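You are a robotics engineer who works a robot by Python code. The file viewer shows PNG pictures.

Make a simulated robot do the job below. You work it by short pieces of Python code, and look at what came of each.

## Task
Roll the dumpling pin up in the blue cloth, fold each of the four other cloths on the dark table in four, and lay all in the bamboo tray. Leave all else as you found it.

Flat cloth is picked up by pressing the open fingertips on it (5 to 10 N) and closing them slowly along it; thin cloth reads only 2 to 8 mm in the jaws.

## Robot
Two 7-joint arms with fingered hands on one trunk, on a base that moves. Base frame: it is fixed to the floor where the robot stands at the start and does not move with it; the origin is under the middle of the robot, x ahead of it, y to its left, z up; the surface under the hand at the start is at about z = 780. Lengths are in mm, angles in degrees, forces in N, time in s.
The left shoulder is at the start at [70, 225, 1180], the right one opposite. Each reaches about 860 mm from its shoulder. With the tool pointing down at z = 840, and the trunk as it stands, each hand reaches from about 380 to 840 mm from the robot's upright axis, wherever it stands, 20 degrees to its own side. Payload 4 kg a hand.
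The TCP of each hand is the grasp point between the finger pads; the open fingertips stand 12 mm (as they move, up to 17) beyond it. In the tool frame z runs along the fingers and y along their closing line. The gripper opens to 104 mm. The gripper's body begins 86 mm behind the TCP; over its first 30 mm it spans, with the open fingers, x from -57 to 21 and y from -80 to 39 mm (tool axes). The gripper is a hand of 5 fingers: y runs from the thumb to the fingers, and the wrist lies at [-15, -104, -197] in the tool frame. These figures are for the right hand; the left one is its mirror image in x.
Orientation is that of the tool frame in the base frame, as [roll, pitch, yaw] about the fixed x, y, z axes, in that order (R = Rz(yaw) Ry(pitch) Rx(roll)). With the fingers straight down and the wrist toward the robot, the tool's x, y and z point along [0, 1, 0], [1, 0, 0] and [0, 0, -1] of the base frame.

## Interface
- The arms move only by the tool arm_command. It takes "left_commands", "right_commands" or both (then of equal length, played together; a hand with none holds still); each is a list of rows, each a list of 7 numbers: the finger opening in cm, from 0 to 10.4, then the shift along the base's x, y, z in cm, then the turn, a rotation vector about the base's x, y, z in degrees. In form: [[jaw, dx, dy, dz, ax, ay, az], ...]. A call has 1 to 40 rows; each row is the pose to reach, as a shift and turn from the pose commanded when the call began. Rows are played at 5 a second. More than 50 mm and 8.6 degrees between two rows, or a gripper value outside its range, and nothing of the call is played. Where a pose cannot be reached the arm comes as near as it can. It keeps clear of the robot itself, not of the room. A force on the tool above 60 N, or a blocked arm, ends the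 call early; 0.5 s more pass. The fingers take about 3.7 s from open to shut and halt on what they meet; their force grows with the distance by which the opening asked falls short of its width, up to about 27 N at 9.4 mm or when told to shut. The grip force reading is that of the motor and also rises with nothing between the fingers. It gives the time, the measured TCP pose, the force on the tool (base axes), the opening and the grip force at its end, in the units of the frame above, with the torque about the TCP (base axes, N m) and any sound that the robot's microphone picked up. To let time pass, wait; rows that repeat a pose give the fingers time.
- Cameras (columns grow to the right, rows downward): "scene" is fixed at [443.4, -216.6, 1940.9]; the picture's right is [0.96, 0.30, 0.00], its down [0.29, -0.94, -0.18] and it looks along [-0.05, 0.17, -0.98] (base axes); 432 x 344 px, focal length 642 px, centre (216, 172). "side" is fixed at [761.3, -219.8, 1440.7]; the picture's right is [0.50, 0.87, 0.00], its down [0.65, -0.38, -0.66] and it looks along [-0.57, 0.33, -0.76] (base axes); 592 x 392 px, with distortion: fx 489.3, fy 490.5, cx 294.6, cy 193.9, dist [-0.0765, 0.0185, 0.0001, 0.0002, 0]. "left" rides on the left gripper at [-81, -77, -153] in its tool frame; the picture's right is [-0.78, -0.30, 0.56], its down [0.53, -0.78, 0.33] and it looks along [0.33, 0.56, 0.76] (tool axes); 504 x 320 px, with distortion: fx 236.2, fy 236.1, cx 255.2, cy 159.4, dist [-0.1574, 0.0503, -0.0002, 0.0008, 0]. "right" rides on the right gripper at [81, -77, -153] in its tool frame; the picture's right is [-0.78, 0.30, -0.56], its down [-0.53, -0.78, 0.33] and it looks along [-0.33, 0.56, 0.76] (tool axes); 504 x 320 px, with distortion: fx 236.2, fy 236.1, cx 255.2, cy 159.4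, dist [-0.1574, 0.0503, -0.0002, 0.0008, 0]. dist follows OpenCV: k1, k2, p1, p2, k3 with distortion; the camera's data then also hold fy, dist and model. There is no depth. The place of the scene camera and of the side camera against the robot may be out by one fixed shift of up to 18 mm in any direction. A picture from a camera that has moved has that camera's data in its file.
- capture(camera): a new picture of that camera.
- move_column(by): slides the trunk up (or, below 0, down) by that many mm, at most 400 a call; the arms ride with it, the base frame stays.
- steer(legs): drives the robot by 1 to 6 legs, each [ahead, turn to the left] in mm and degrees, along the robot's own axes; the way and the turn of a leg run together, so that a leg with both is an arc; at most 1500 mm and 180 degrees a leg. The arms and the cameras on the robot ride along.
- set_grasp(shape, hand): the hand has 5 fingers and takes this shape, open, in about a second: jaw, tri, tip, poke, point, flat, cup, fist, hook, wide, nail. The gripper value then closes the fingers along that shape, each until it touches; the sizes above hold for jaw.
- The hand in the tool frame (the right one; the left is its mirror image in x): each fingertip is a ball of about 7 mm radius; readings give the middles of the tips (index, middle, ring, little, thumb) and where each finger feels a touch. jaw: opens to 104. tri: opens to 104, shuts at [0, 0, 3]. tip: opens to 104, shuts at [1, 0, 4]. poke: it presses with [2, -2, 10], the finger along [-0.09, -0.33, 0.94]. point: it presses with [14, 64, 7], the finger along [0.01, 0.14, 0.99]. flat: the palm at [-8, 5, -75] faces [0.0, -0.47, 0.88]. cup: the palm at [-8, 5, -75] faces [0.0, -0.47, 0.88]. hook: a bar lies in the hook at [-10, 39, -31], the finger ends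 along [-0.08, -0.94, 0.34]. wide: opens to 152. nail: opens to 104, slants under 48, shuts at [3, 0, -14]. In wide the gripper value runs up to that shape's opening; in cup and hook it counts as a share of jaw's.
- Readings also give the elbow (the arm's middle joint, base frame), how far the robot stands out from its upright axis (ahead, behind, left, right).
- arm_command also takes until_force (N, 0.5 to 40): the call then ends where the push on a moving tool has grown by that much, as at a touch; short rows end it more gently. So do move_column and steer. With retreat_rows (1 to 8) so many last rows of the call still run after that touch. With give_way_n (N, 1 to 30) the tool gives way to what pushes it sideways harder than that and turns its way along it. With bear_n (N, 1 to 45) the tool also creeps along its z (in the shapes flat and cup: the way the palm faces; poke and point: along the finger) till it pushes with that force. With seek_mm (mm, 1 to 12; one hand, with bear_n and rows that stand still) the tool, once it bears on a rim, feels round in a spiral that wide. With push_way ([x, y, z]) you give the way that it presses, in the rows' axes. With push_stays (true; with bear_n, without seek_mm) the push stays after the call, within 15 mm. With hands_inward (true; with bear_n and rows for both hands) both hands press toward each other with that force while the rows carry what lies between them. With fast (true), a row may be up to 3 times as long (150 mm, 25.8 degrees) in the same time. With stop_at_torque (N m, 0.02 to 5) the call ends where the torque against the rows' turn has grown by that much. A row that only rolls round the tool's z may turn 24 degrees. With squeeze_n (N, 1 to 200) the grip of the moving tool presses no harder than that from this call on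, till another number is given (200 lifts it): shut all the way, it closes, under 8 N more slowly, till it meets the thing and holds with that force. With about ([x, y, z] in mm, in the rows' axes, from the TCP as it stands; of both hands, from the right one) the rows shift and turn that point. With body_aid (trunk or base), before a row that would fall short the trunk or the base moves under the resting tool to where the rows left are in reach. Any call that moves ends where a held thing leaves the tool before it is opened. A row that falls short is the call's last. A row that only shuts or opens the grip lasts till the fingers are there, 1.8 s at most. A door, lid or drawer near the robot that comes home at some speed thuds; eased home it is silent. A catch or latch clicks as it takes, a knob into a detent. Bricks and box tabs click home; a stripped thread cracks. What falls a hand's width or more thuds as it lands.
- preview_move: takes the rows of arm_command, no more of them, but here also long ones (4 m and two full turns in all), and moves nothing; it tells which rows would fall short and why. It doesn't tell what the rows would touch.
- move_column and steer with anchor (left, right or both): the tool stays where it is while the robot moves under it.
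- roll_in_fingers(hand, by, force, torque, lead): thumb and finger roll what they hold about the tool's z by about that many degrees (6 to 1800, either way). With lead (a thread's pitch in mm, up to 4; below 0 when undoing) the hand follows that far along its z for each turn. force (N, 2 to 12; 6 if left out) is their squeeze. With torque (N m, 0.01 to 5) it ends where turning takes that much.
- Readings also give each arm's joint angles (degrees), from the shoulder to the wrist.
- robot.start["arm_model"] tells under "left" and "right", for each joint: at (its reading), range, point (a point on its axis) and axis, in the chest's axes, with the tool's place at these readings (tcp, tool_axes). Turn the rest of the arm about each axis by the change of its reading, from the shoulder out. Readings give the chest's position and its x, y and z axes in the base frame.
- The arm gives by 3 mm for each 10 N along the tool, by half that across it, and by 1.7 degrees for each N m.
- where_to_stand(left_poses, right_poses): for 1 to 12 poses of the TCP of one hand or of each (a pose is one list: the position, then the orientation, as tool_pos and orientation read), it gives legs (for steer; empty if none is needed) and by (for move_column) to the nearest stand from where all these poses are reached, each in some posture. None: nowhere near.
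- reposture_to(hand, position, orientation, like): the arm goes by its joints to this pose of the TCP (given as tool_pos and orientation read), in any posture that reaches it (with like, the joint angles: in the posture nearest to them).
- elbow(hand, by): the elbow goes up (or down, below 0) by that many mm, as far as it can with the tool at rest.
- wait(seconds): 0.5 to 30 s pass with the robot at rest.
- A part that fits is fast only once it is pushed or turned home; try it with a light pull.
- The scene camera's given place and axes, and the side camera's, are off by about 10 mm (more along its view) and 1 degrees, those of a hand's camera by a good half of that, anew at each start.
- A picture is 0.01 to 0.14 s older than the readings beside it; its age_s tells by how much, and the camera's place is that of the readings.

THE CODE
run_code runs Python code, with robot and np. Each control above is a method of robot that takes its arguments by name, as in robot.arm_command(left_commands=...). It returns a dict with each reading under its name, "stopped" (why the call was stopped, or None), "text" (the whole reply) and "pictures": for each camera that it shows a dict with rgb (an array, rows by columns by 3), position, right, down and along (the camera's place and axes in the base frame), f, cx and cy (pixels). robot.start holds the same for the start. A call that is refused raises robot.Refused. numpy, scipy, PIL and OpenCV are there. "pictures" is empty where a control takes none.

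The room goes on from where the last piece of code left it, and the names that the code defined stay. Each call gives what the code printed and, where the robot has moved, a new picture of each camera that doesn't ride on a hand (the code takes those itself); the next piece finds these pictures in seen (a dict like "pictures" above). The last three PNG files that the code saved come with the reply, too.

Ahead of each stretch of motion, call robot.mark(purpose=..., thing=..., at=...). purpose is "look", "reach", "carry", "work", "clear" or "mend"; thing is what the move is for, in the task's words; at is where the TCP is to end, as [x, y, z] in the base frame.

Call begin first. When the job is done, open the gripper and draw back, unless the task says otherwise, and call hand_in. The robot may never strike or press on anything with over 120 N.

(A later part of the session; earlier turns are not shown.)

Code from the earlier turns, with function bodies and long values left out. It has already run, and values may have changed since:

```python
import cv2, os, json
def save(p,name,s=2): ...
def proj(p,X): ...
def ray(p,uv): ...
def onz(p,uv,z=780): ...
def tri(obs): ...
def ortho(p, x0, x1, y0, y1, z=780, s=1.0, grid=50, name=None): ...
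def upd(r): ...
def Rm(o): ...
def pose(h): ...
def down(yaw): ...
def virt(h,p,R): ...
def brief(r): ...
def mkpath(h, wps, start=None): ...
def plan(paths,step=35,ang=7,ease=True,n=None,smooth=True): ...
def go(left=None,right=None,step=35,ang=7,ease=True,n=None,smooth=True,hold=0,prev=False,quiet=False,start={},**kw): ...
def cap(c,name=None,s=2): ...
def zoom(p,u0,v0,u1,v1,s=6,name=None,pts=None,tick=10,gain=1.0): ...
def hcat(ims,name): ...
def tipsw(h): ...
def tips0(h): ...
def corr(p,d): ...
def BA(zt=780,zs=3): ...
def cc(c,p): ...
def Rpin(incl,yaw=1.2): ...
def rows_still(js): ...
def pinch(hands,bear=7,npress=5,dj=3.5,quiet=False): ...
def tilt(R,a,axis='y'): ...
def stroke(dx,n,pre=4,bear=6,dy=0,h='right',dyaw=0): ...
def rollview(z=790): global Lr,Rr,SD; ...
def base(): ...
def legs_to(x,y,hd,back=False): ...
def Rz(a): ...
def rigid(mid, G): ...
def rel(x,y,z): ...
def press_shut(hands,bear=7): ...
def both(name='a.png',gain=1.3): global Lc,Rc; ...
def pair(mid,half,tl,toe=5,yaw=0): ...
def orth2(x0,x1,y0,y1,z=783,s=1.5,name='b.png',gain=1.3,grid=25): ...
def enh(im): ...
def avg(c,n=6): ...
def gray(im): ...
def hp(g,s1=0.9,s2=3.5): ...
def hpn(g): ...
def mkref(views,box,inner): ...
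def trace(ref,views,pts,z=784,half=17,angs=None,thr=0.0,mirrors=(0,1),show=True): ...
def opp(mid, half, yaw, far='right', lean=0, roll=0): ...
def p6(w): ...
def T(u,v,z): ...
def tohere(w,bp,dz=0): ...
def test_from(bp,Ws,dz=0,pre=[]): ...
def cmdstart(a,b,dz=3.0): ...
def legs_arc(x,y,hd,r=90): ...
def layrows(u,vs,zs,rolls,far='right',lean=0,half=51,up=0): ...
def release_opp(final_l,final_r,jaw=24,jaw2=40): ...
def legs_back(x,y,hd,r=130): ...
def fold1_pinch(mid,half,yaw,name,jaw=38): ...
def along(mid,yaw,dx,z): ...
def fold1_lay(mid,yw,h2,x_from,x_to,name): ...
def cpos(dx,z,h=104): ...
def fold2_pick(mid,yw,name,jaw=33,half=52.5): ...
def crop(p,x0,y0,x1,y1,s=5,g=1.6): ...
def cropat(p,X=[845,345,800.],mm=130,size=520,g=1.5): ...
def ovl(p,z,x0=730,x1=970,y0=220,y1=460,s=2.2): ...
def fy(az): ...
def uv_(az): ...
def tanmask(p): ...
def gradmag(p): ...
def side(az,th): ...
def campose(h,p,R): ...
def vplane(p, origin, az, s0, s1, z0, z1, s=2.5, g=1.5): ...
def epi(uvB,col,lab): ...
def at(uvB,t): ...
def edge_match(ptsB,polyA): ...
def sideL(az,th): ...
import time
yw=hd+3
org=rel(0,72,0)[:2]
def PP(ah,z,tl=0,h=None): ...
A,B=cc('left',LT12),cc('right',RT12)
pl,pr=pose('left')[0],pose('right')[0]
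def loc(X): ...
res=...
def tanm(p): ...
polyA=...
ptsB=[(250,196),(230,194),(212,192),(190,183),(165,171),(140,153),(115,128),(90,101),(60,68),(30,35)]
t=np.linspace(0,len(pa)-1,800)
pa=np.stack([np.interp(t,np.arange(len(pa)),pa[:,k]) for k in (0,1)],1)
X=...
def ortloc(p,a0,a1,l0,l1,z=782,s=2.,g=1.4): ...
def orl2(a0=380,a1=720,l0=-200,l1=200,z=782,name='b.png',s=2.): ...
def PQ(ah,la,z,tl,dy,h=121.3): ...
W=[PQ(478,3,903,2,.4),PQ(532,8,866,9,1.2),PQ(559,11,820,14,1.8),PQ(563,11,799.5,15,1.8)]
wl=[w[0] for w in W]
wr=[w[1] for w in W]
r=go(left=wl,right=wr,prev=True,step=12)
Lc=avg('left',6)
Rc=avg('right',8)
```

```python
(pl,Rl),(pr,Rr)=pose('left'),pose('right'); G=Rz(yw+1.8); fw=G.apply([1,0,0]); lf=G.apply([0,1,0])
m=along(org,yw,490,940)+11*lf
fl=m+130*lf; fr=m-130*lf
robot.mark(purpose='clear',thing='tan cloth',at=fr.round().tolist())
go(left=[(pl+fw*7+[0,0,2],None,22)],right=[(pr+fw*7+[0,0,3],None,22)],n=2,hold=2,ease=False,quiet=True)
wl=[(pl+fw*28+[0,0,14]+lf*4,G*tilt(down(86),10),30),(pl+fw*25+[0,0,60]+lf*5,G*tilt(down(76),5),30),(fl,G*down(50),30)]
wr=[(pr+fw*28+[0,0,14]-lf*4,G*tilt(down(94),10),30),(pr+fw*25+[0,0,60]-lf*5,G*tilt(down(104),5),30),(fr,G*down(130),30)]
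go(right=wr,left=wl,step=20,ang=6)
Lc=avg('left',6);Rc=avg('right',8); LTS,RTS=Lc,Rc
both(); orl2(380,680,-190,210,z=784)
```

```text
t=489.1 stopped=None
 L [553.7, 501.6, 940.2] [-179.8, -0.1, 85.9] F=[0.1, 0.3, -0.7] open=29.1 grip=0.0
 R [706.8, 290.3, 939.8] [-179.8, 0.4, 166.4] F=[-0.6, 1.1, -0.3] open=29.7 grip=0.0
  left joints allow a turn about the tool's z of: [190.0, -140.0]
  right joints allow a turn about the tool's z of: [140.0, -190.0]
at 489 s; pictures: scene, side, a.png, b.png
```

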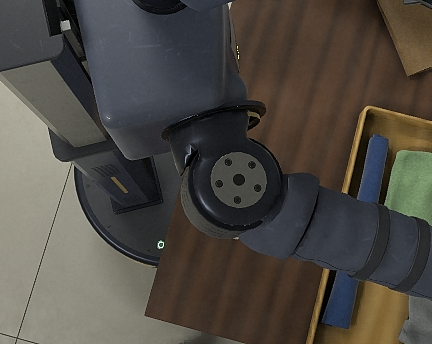

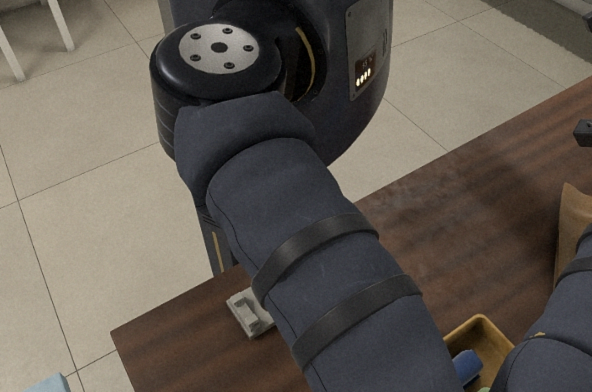

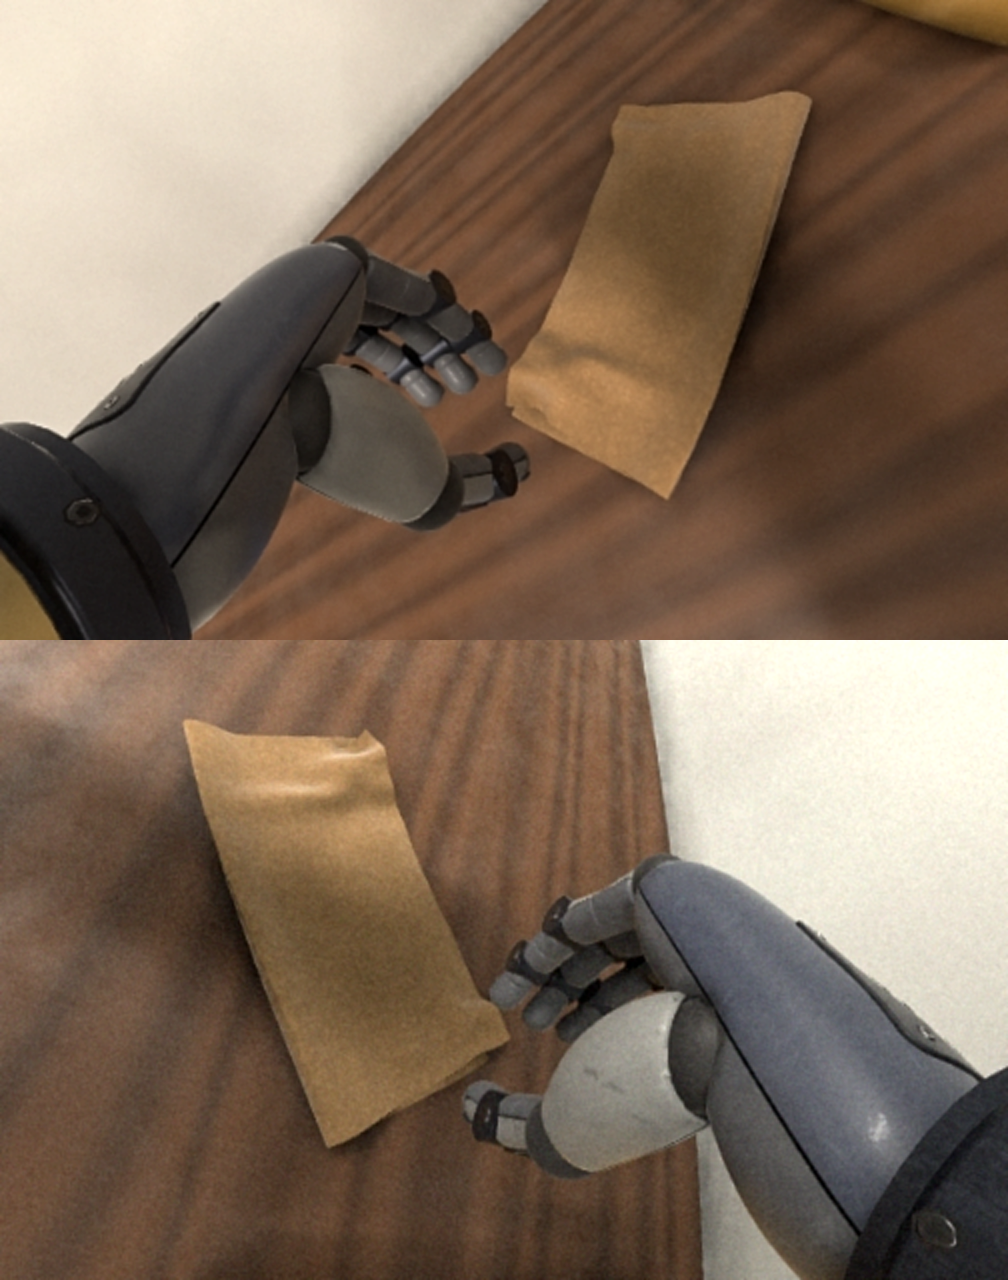

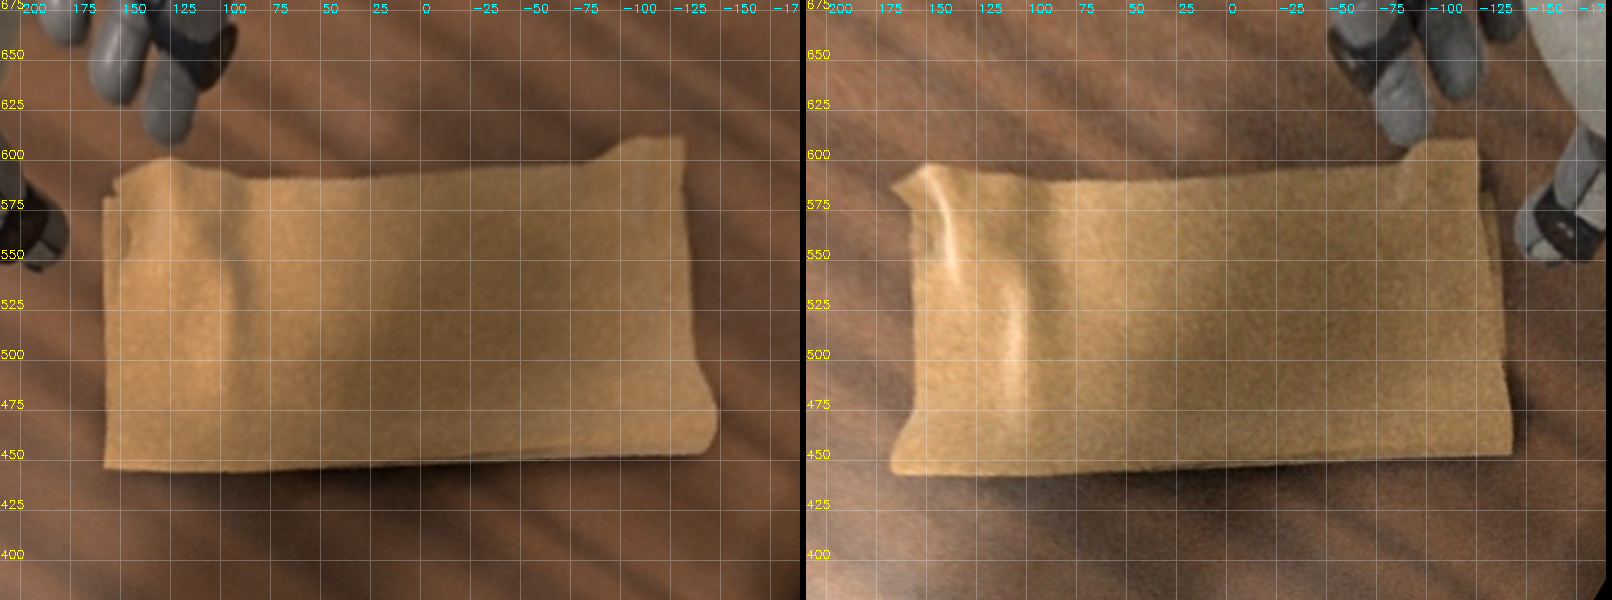

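```python
mid=org+Rz(yw).apply([517.5,11.5,0])[:2]; yw2=yw+1.8; print(mid,yw2)
fold2_pick(mid,yw2,'tan cloth',jaw=28,half=48.5)
both()
```

```text
[653.38379142 412.78413383] 36.10571123004841
10 rows: every row is in reach
t=495.2 stopped=None
 L [616.9, 384.0, 793.5] [179.8, -0.3, 36.2] F=[4.0, 1.6, 7.2] open=0.0 grip=27.1
 R [691.3, 442.3, 793.0] [-179.8, -0.1, -144.2] F=[-2.7, -3.0, 8.1] open=0.0 grip=27.1
  left joints allow a turn about the tool's z of: [80.0, -10.0]
  right joints allow a turn about the tool's z of: [90.0, -20.0]
t=497.1 stopped=None
 L [615.7, 385.9, 848.0] [-180.0, 0.1, 36.2] F=[2.0, 1.0, 0.4] open=0.0 grip=27.1
 R [690.7, 440.8, 847.2] [-179.7, -0.2, -144.1] F=[-4.2, -1.1, -1.6] open=0.0 grip=28.0
  left joints allow a turn about the tool's z of: [80.0, -10.0]
  right joints allow a turn about the tool's z of: [90.0, -30.0]
at 497 s; pictures: scene, side, a.png
```

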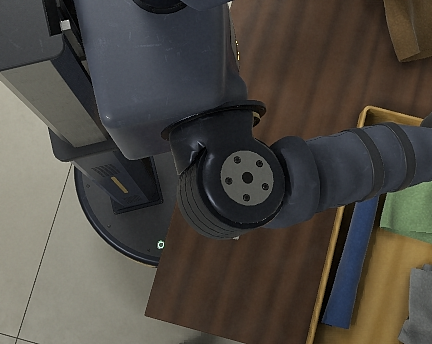

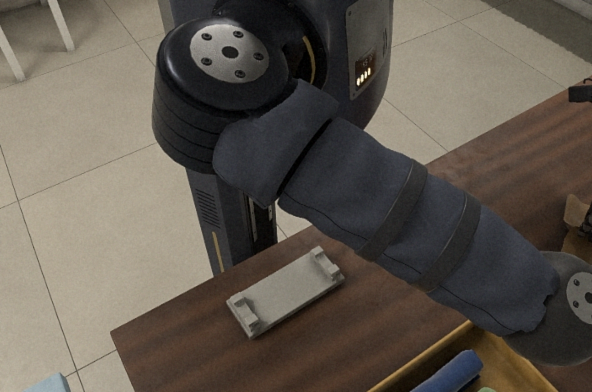

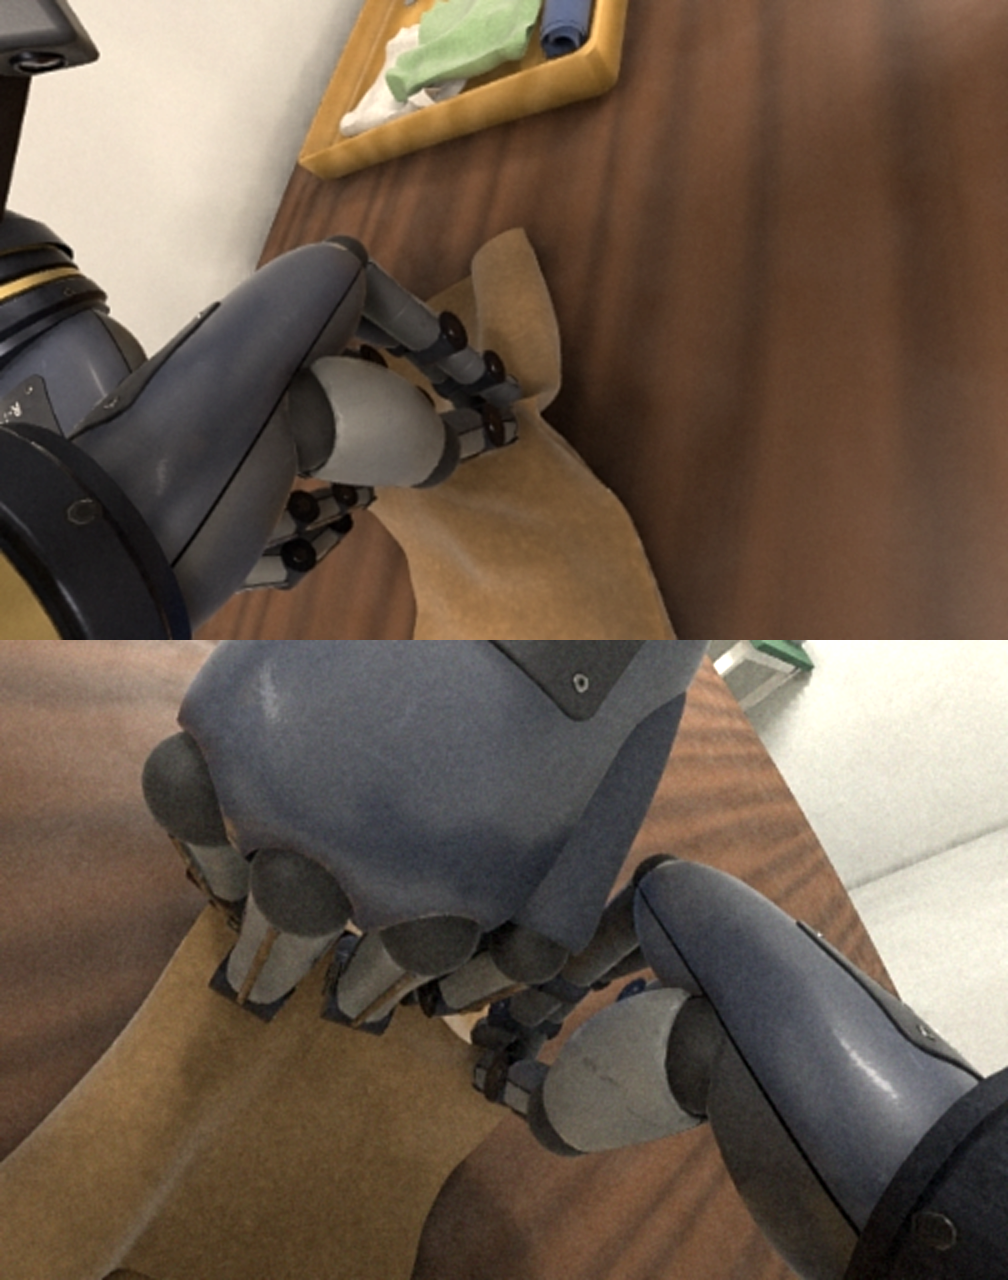

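```python
W=[opp((*mid,900),45.8,yw2),opp((*mid,1000),45.8,yw2)]
r=go(left=[w[0] for w in W],right=[w[1] for w in W],prev=True)
if 'every row is in reach' in r['text']:
    robot.mark(purpose='work',thing='tan cloth: second fold',at=W[-1][1][0].round().tolist())
    go(left=[w[0] for w in W],right=[w[1] for w in W],step=16)
time.sleep(1)
both()
Sd=avg('side',4); zoom(Sd,480,100,592,300,s=5,name='b.png',gain=1.8)
```

```text
6 rows: every row is in reach
t=499.7 stopped=None
 L [616.1, 385.3, 999.8] [-180.0, 0.0, 36.1] F=[2.2, 0.9, -0.7] open=0.0 grip=27.0
 R [689.9, 440.1, 999.9] [179.9, -0.1, -144.1] F=[-2.2, 1.2, -0.9] open=0.0 grip=27.0
  left joints allow a turn about the tool's z of: [80.0, -190.0]
  right joints allow a turn about the tool's z of: [90.0, -40.0]
at 500 s; pictures: scene, side, a.png, b.png
```

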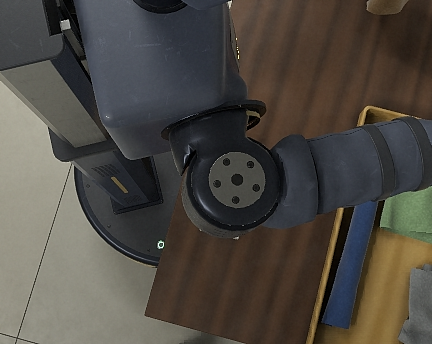

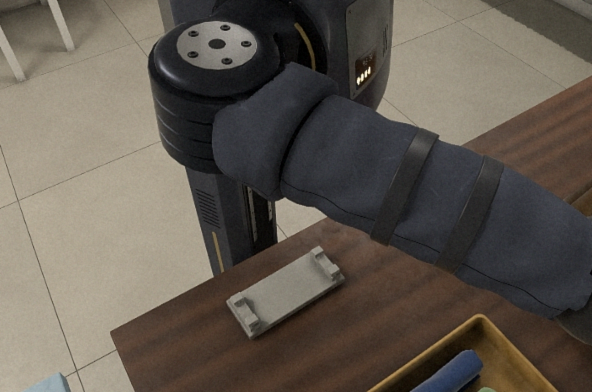

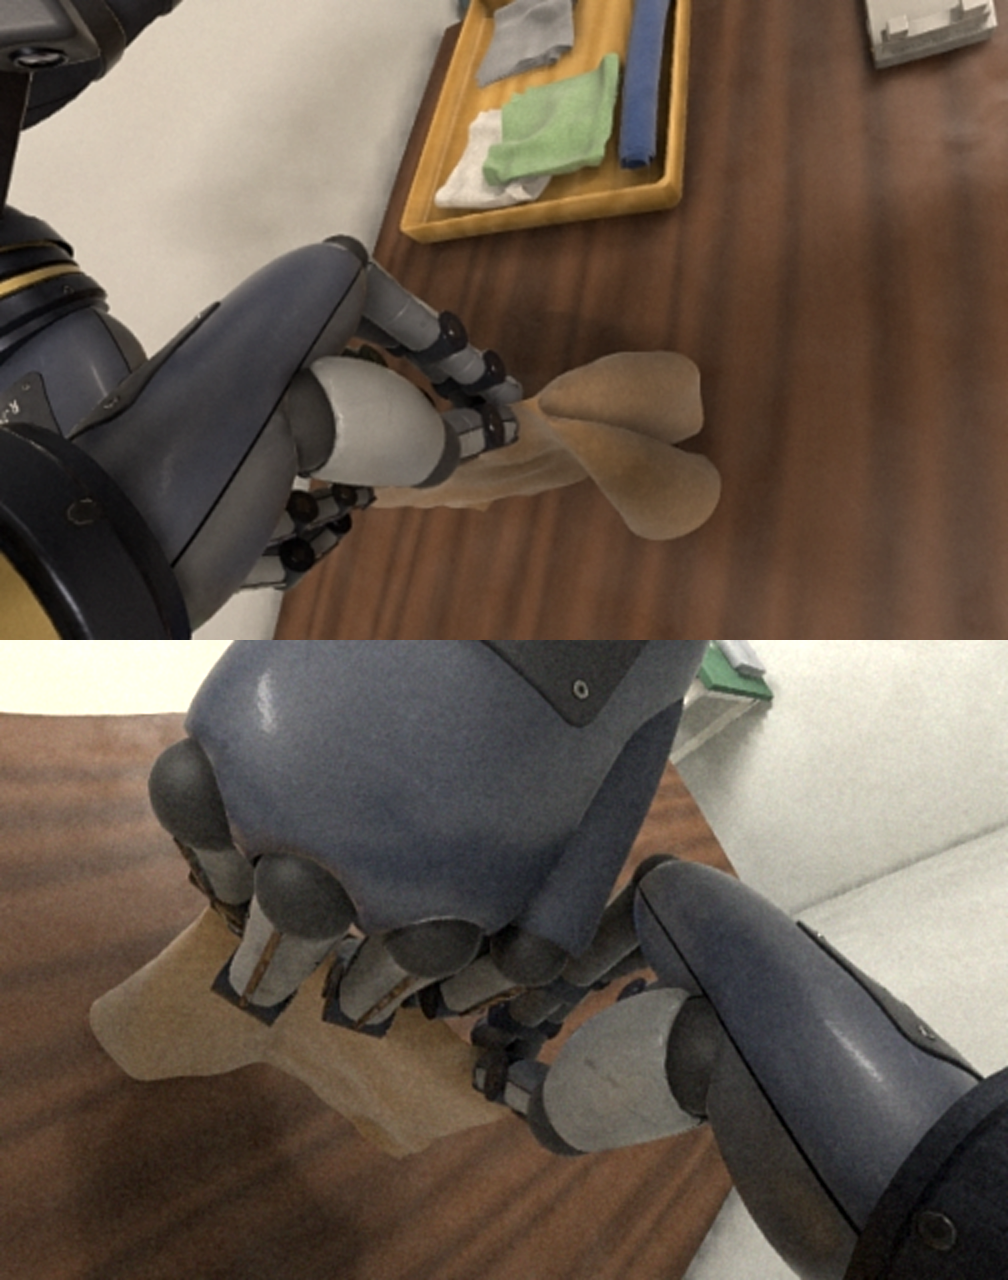

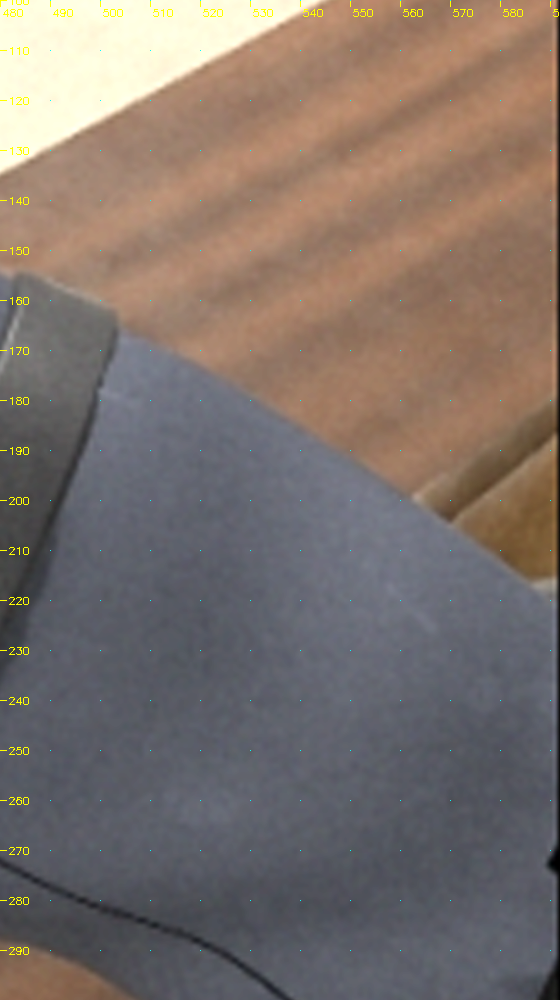

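```python
Lk=cc('left',Lc); pl=pose('left')[0]
for uv in [(350,185),(351,212),(359,243),(335,270),(320,265),(292,240),(243,254)]:
    X=onz(Lk,uv,865)[0]; print(uv,Rz(-yw2).apply(X-pl).round())
hd=base()[1]
robot.mark(purpose='carry',thing='tan cloth',at=[835,45,1000])
r=upd(robot.steer(legs=[[0,round(-11-hd,1)]])); brief(r); print(base())
time.sleep(1)
both()
Sc=avg('scene',4); zoom(Sc,330,90,432,344,s=4,name='b.png',gain=1.5)
```

```text
(350, 185) [ -70.  -14. -135.]
(351, 212) [ -55.   15. -135.]
(359, 243) [ -47.   50. -135.]
(335, 270) [  -9.   65. -135.]
(320, 265) [   6.   54. -135.]
(292, 240) [  27.   12. -135.]
(243, 254) [ 105.   -0. -135.]
t=502.8 stopped=None
 L [752.1, 60.2, 1000.0] [-180.0, 0.0, -6.9] F=[2.7, -1.6, 0.2] open=0.0 grip=26.9
 R [843.9, 48.9, 999.8] [179.9, -0.1, 173.0] F=[-2.0, 2.1, 1.3] open=0.0 grip=26.5
(array([269.9,  50.8]), -11.618943958768142)
at 505 s; pictures: scene, side, a.png, b.png
```

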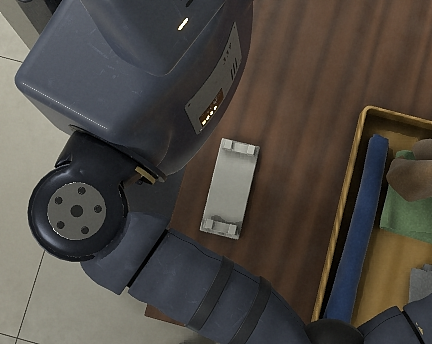

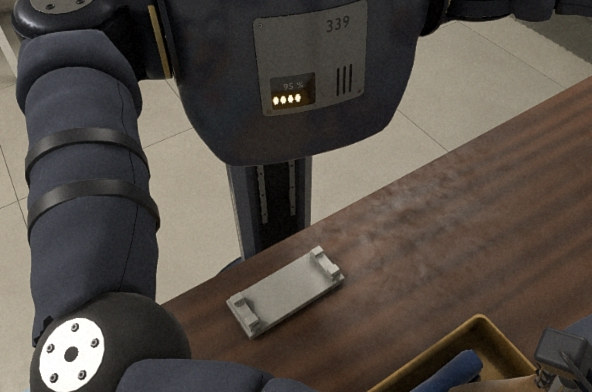

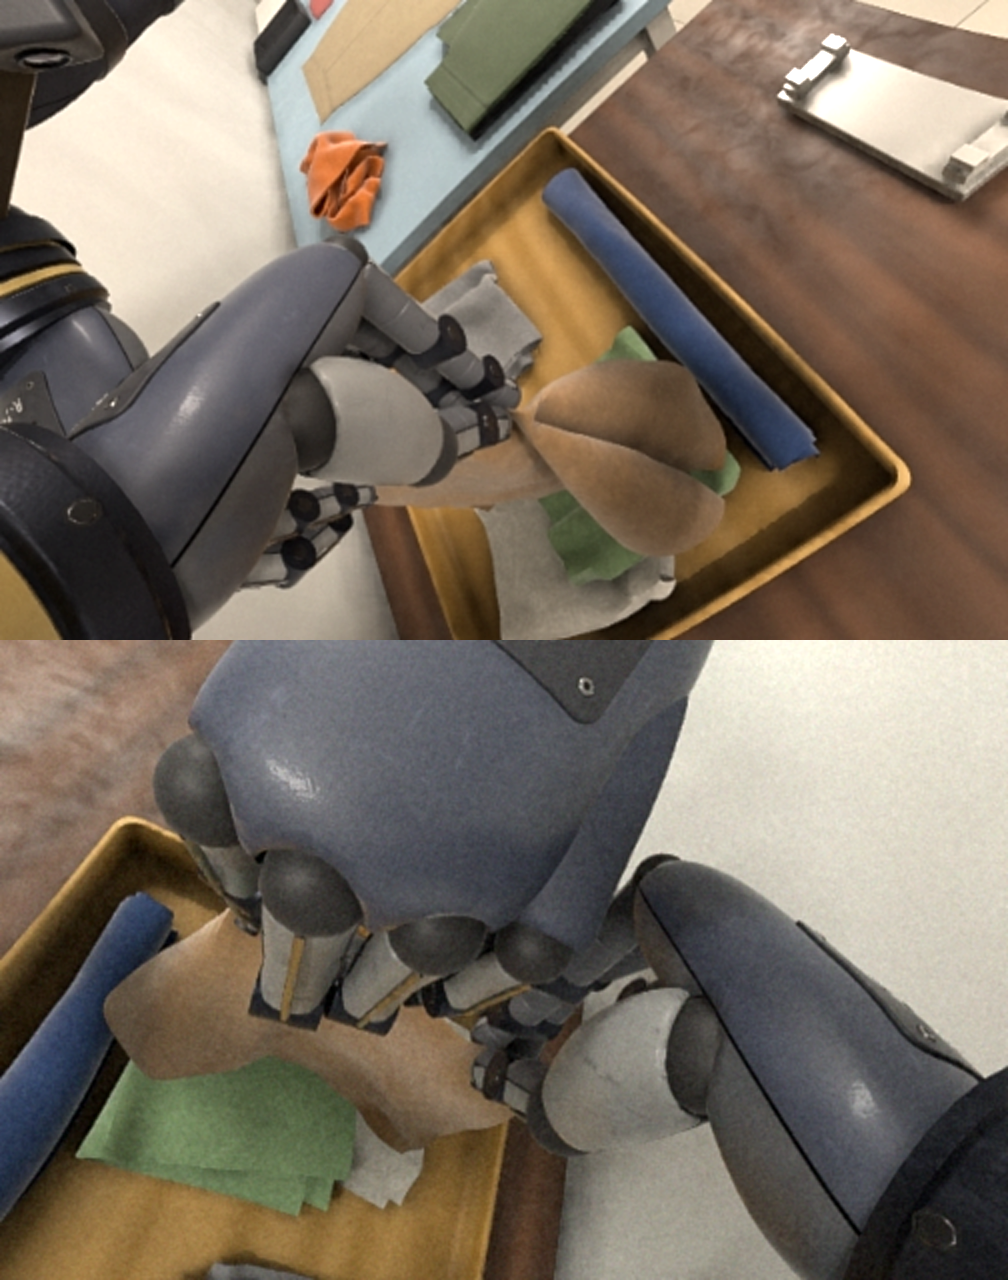

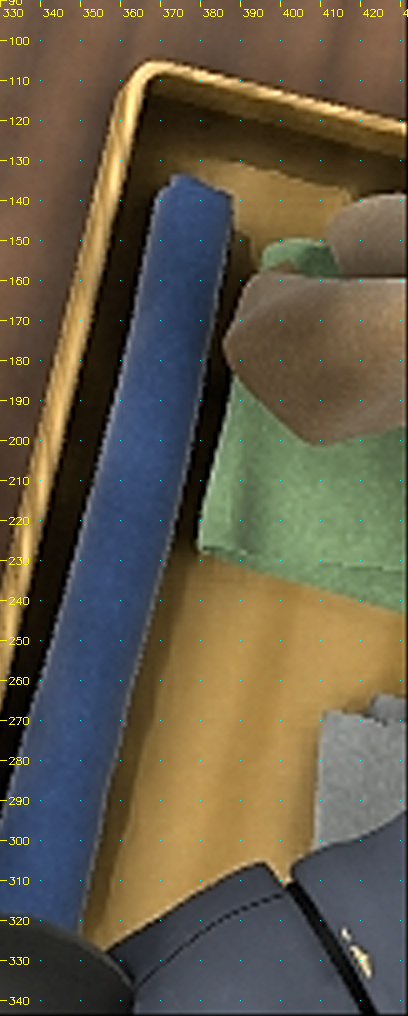

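```python
wl,wr=layrows(3,[58,22,-42,-120,-157],[975,928,905,832,805],np.array([0,0,.25,.75,1])*8,lean=0,half=45.8,up=0)
wr=[(w[0]+[0,0,dz],w[1]) for w,dz in zip(wr,[0,2,3,5,5])]
r=go(left=wl,right=wr,prev=True,step=15)
if 'every row is in reach' in r['text']:
    robot.mark(purpose='carry',thing='tan cloth',at=wr[-1][0].round().tolist())
    go(left=wl,right=wr,step=15)
time.sleep(.5)
both()
Sc=avg('scene',4); zoom(Sc,330,150,432,344,s=5,name='b.png',gain=1.5)
```

```text
24 rows: every row is in reach
t=510.3 stopped=None
 L [760.5, -204.7, 805.7] [-171.9, 0.0, 2.1] F=[1.8, 1.0, 1.4] open=0.0 grip=27.1
 R [850.8, -201.9, 809.6] [171.8, -0.3, -178.3] F=[-2.8, 2.3, -2.2] open=0.0 grip=26.9
  left joints allow a turn about the tool's z of: [30.0, -80.0]
  right joints allow a turn about the tool's z of: [100.0, -10.0]
at 511 s; pictures: scene, side, a.png, b.png
```

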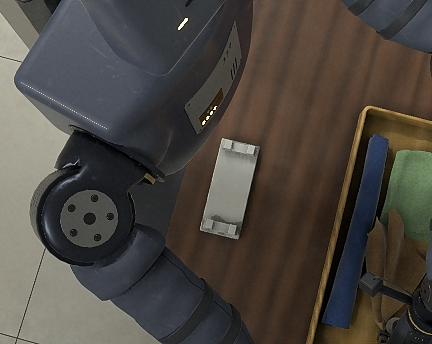

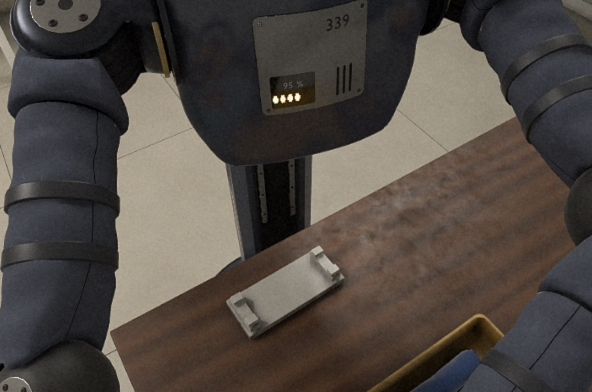

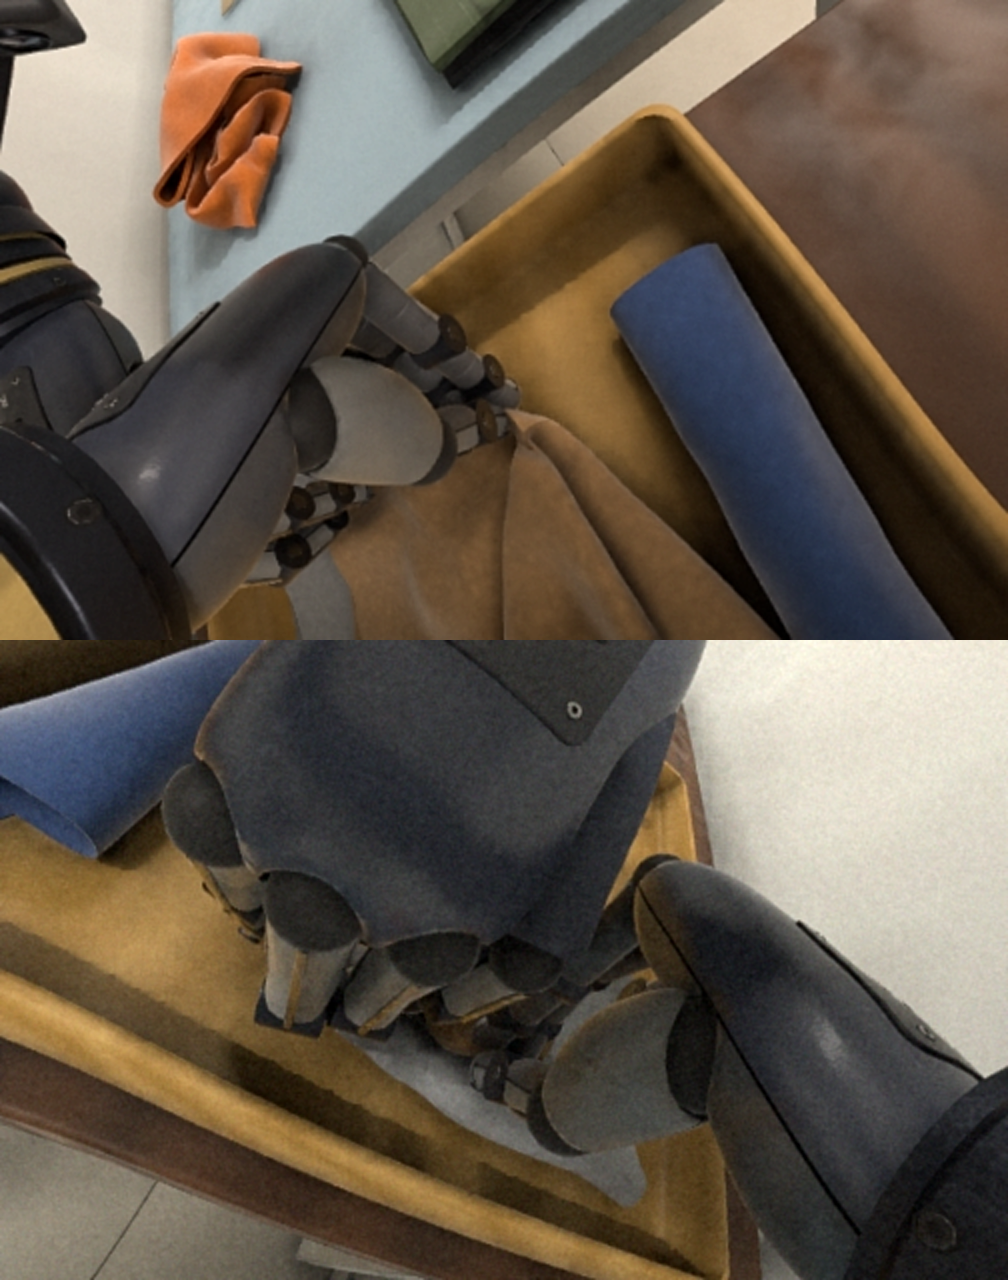

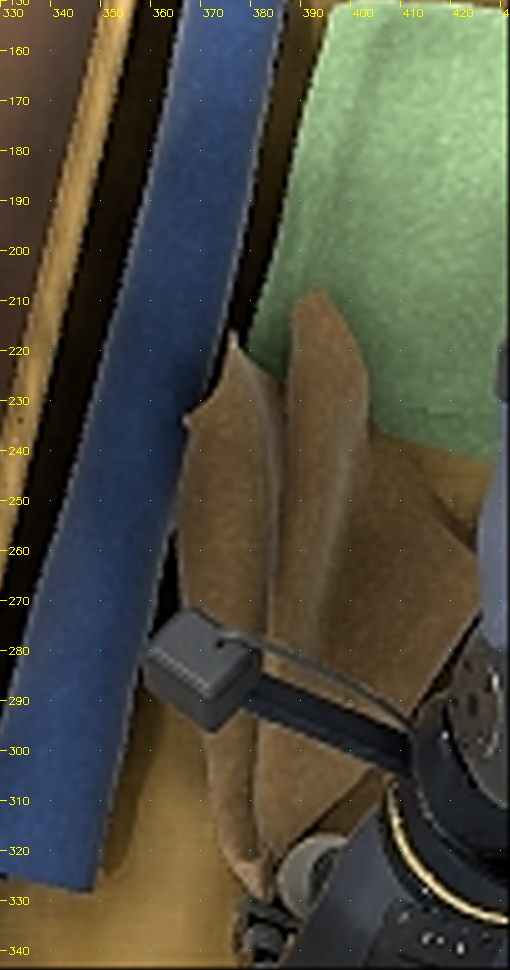

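```python
hd=base()[1]
robot.mark(purpose='clear',thing='tan cloth',at=rel(490,-200,980).round().tolist())
release_opp((rel(490,110,980),down(55+hd)),(rel(490,-200,980),down(125+hd)))
time.sleep(.5)
Lc=avg('left',6);Rc=avg('right',8)
both()
orth2(620,980,-280,200,z=797,s=1.7)
```

```text
15 rows: every row is in reach
t=515.2 stopped=None
 L [771.4, 60.2, 980.7] [180.0, 0.2, 43.0] F=[-1.4, 0.3, -1.2] open=38.1 grip=0.1
 R [709.5, -244.5, 980.6] [179.9, 0.2, 113.8] F=[-0.9, -1.6, -1.3] open=39.9 grip=0.1
  left joints allow a turn about the tool's z of: [200.0, -130.0]
  right joints allow a turn about the tool's z of: [140.0, -190.0]
at 515 s; pictures: scene, side, a.png, b.png
```

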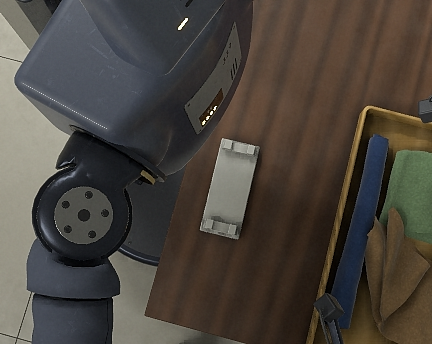

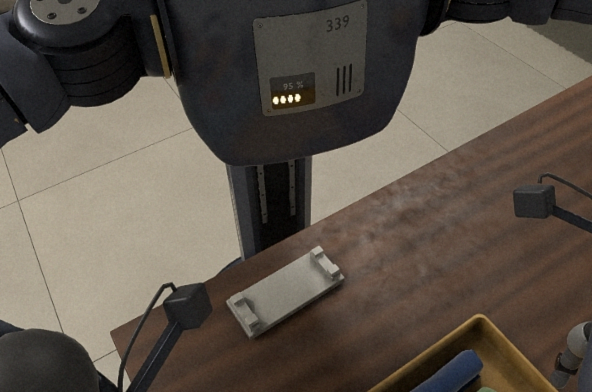

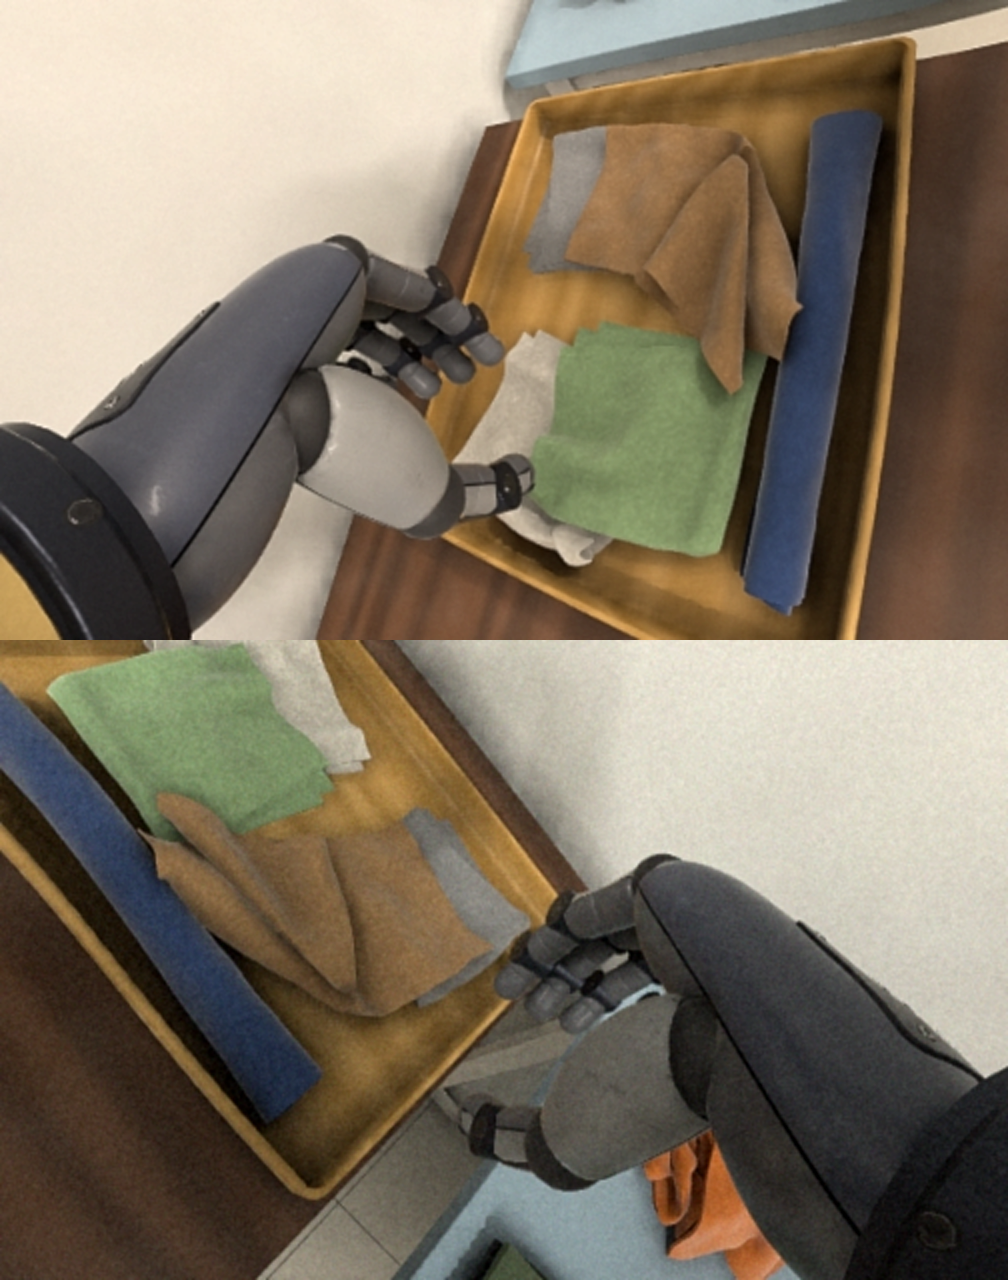

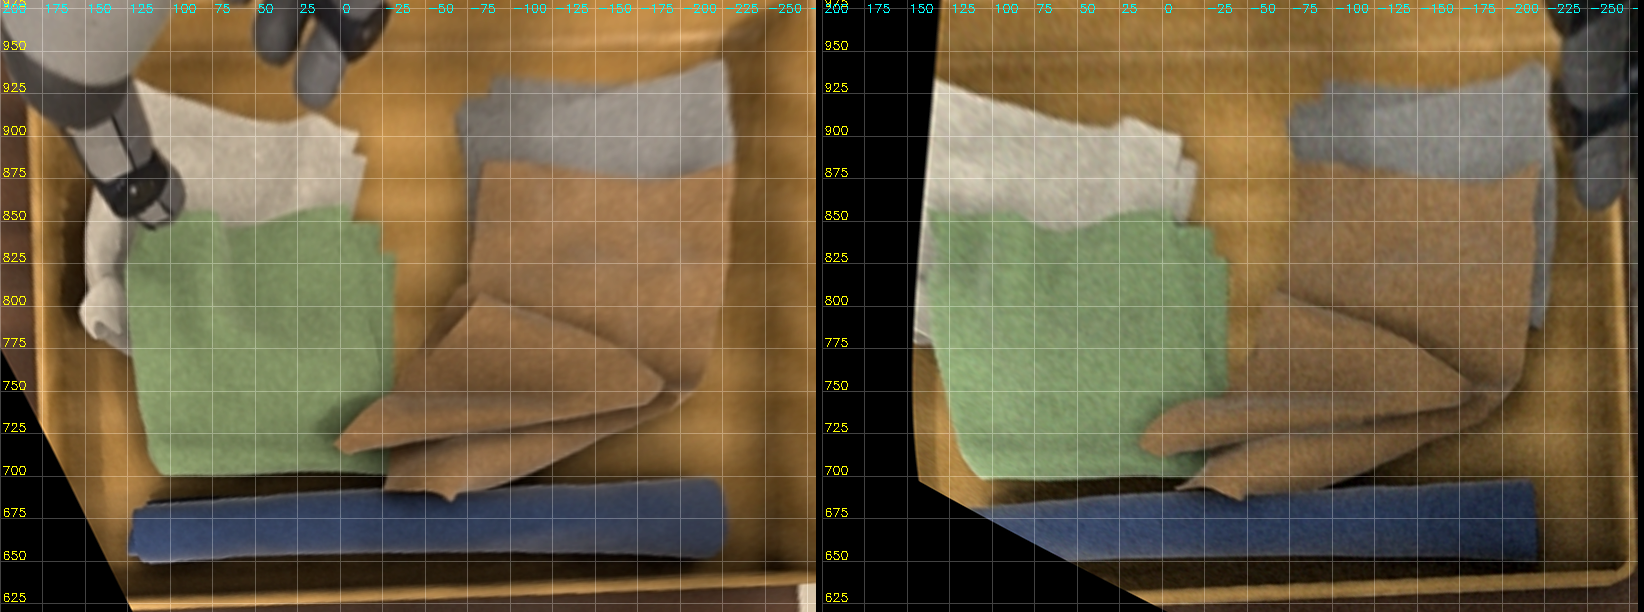

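```python
LT13=avg('left',16);RT13=avg('right',24); S13=avg('scene',12)
zoom(LT13,270,50,420,210,s=8,name='a.png',gain=1.7)
zoom(RT13,55,65,260,200,s=6,name='b.png',gain=1.9)
zoom(S13,350,195,432,344,s=8,name='c.png',gain=2.0)
```

```text
at 515 s; pictures: a.png, b.png, c.png
```

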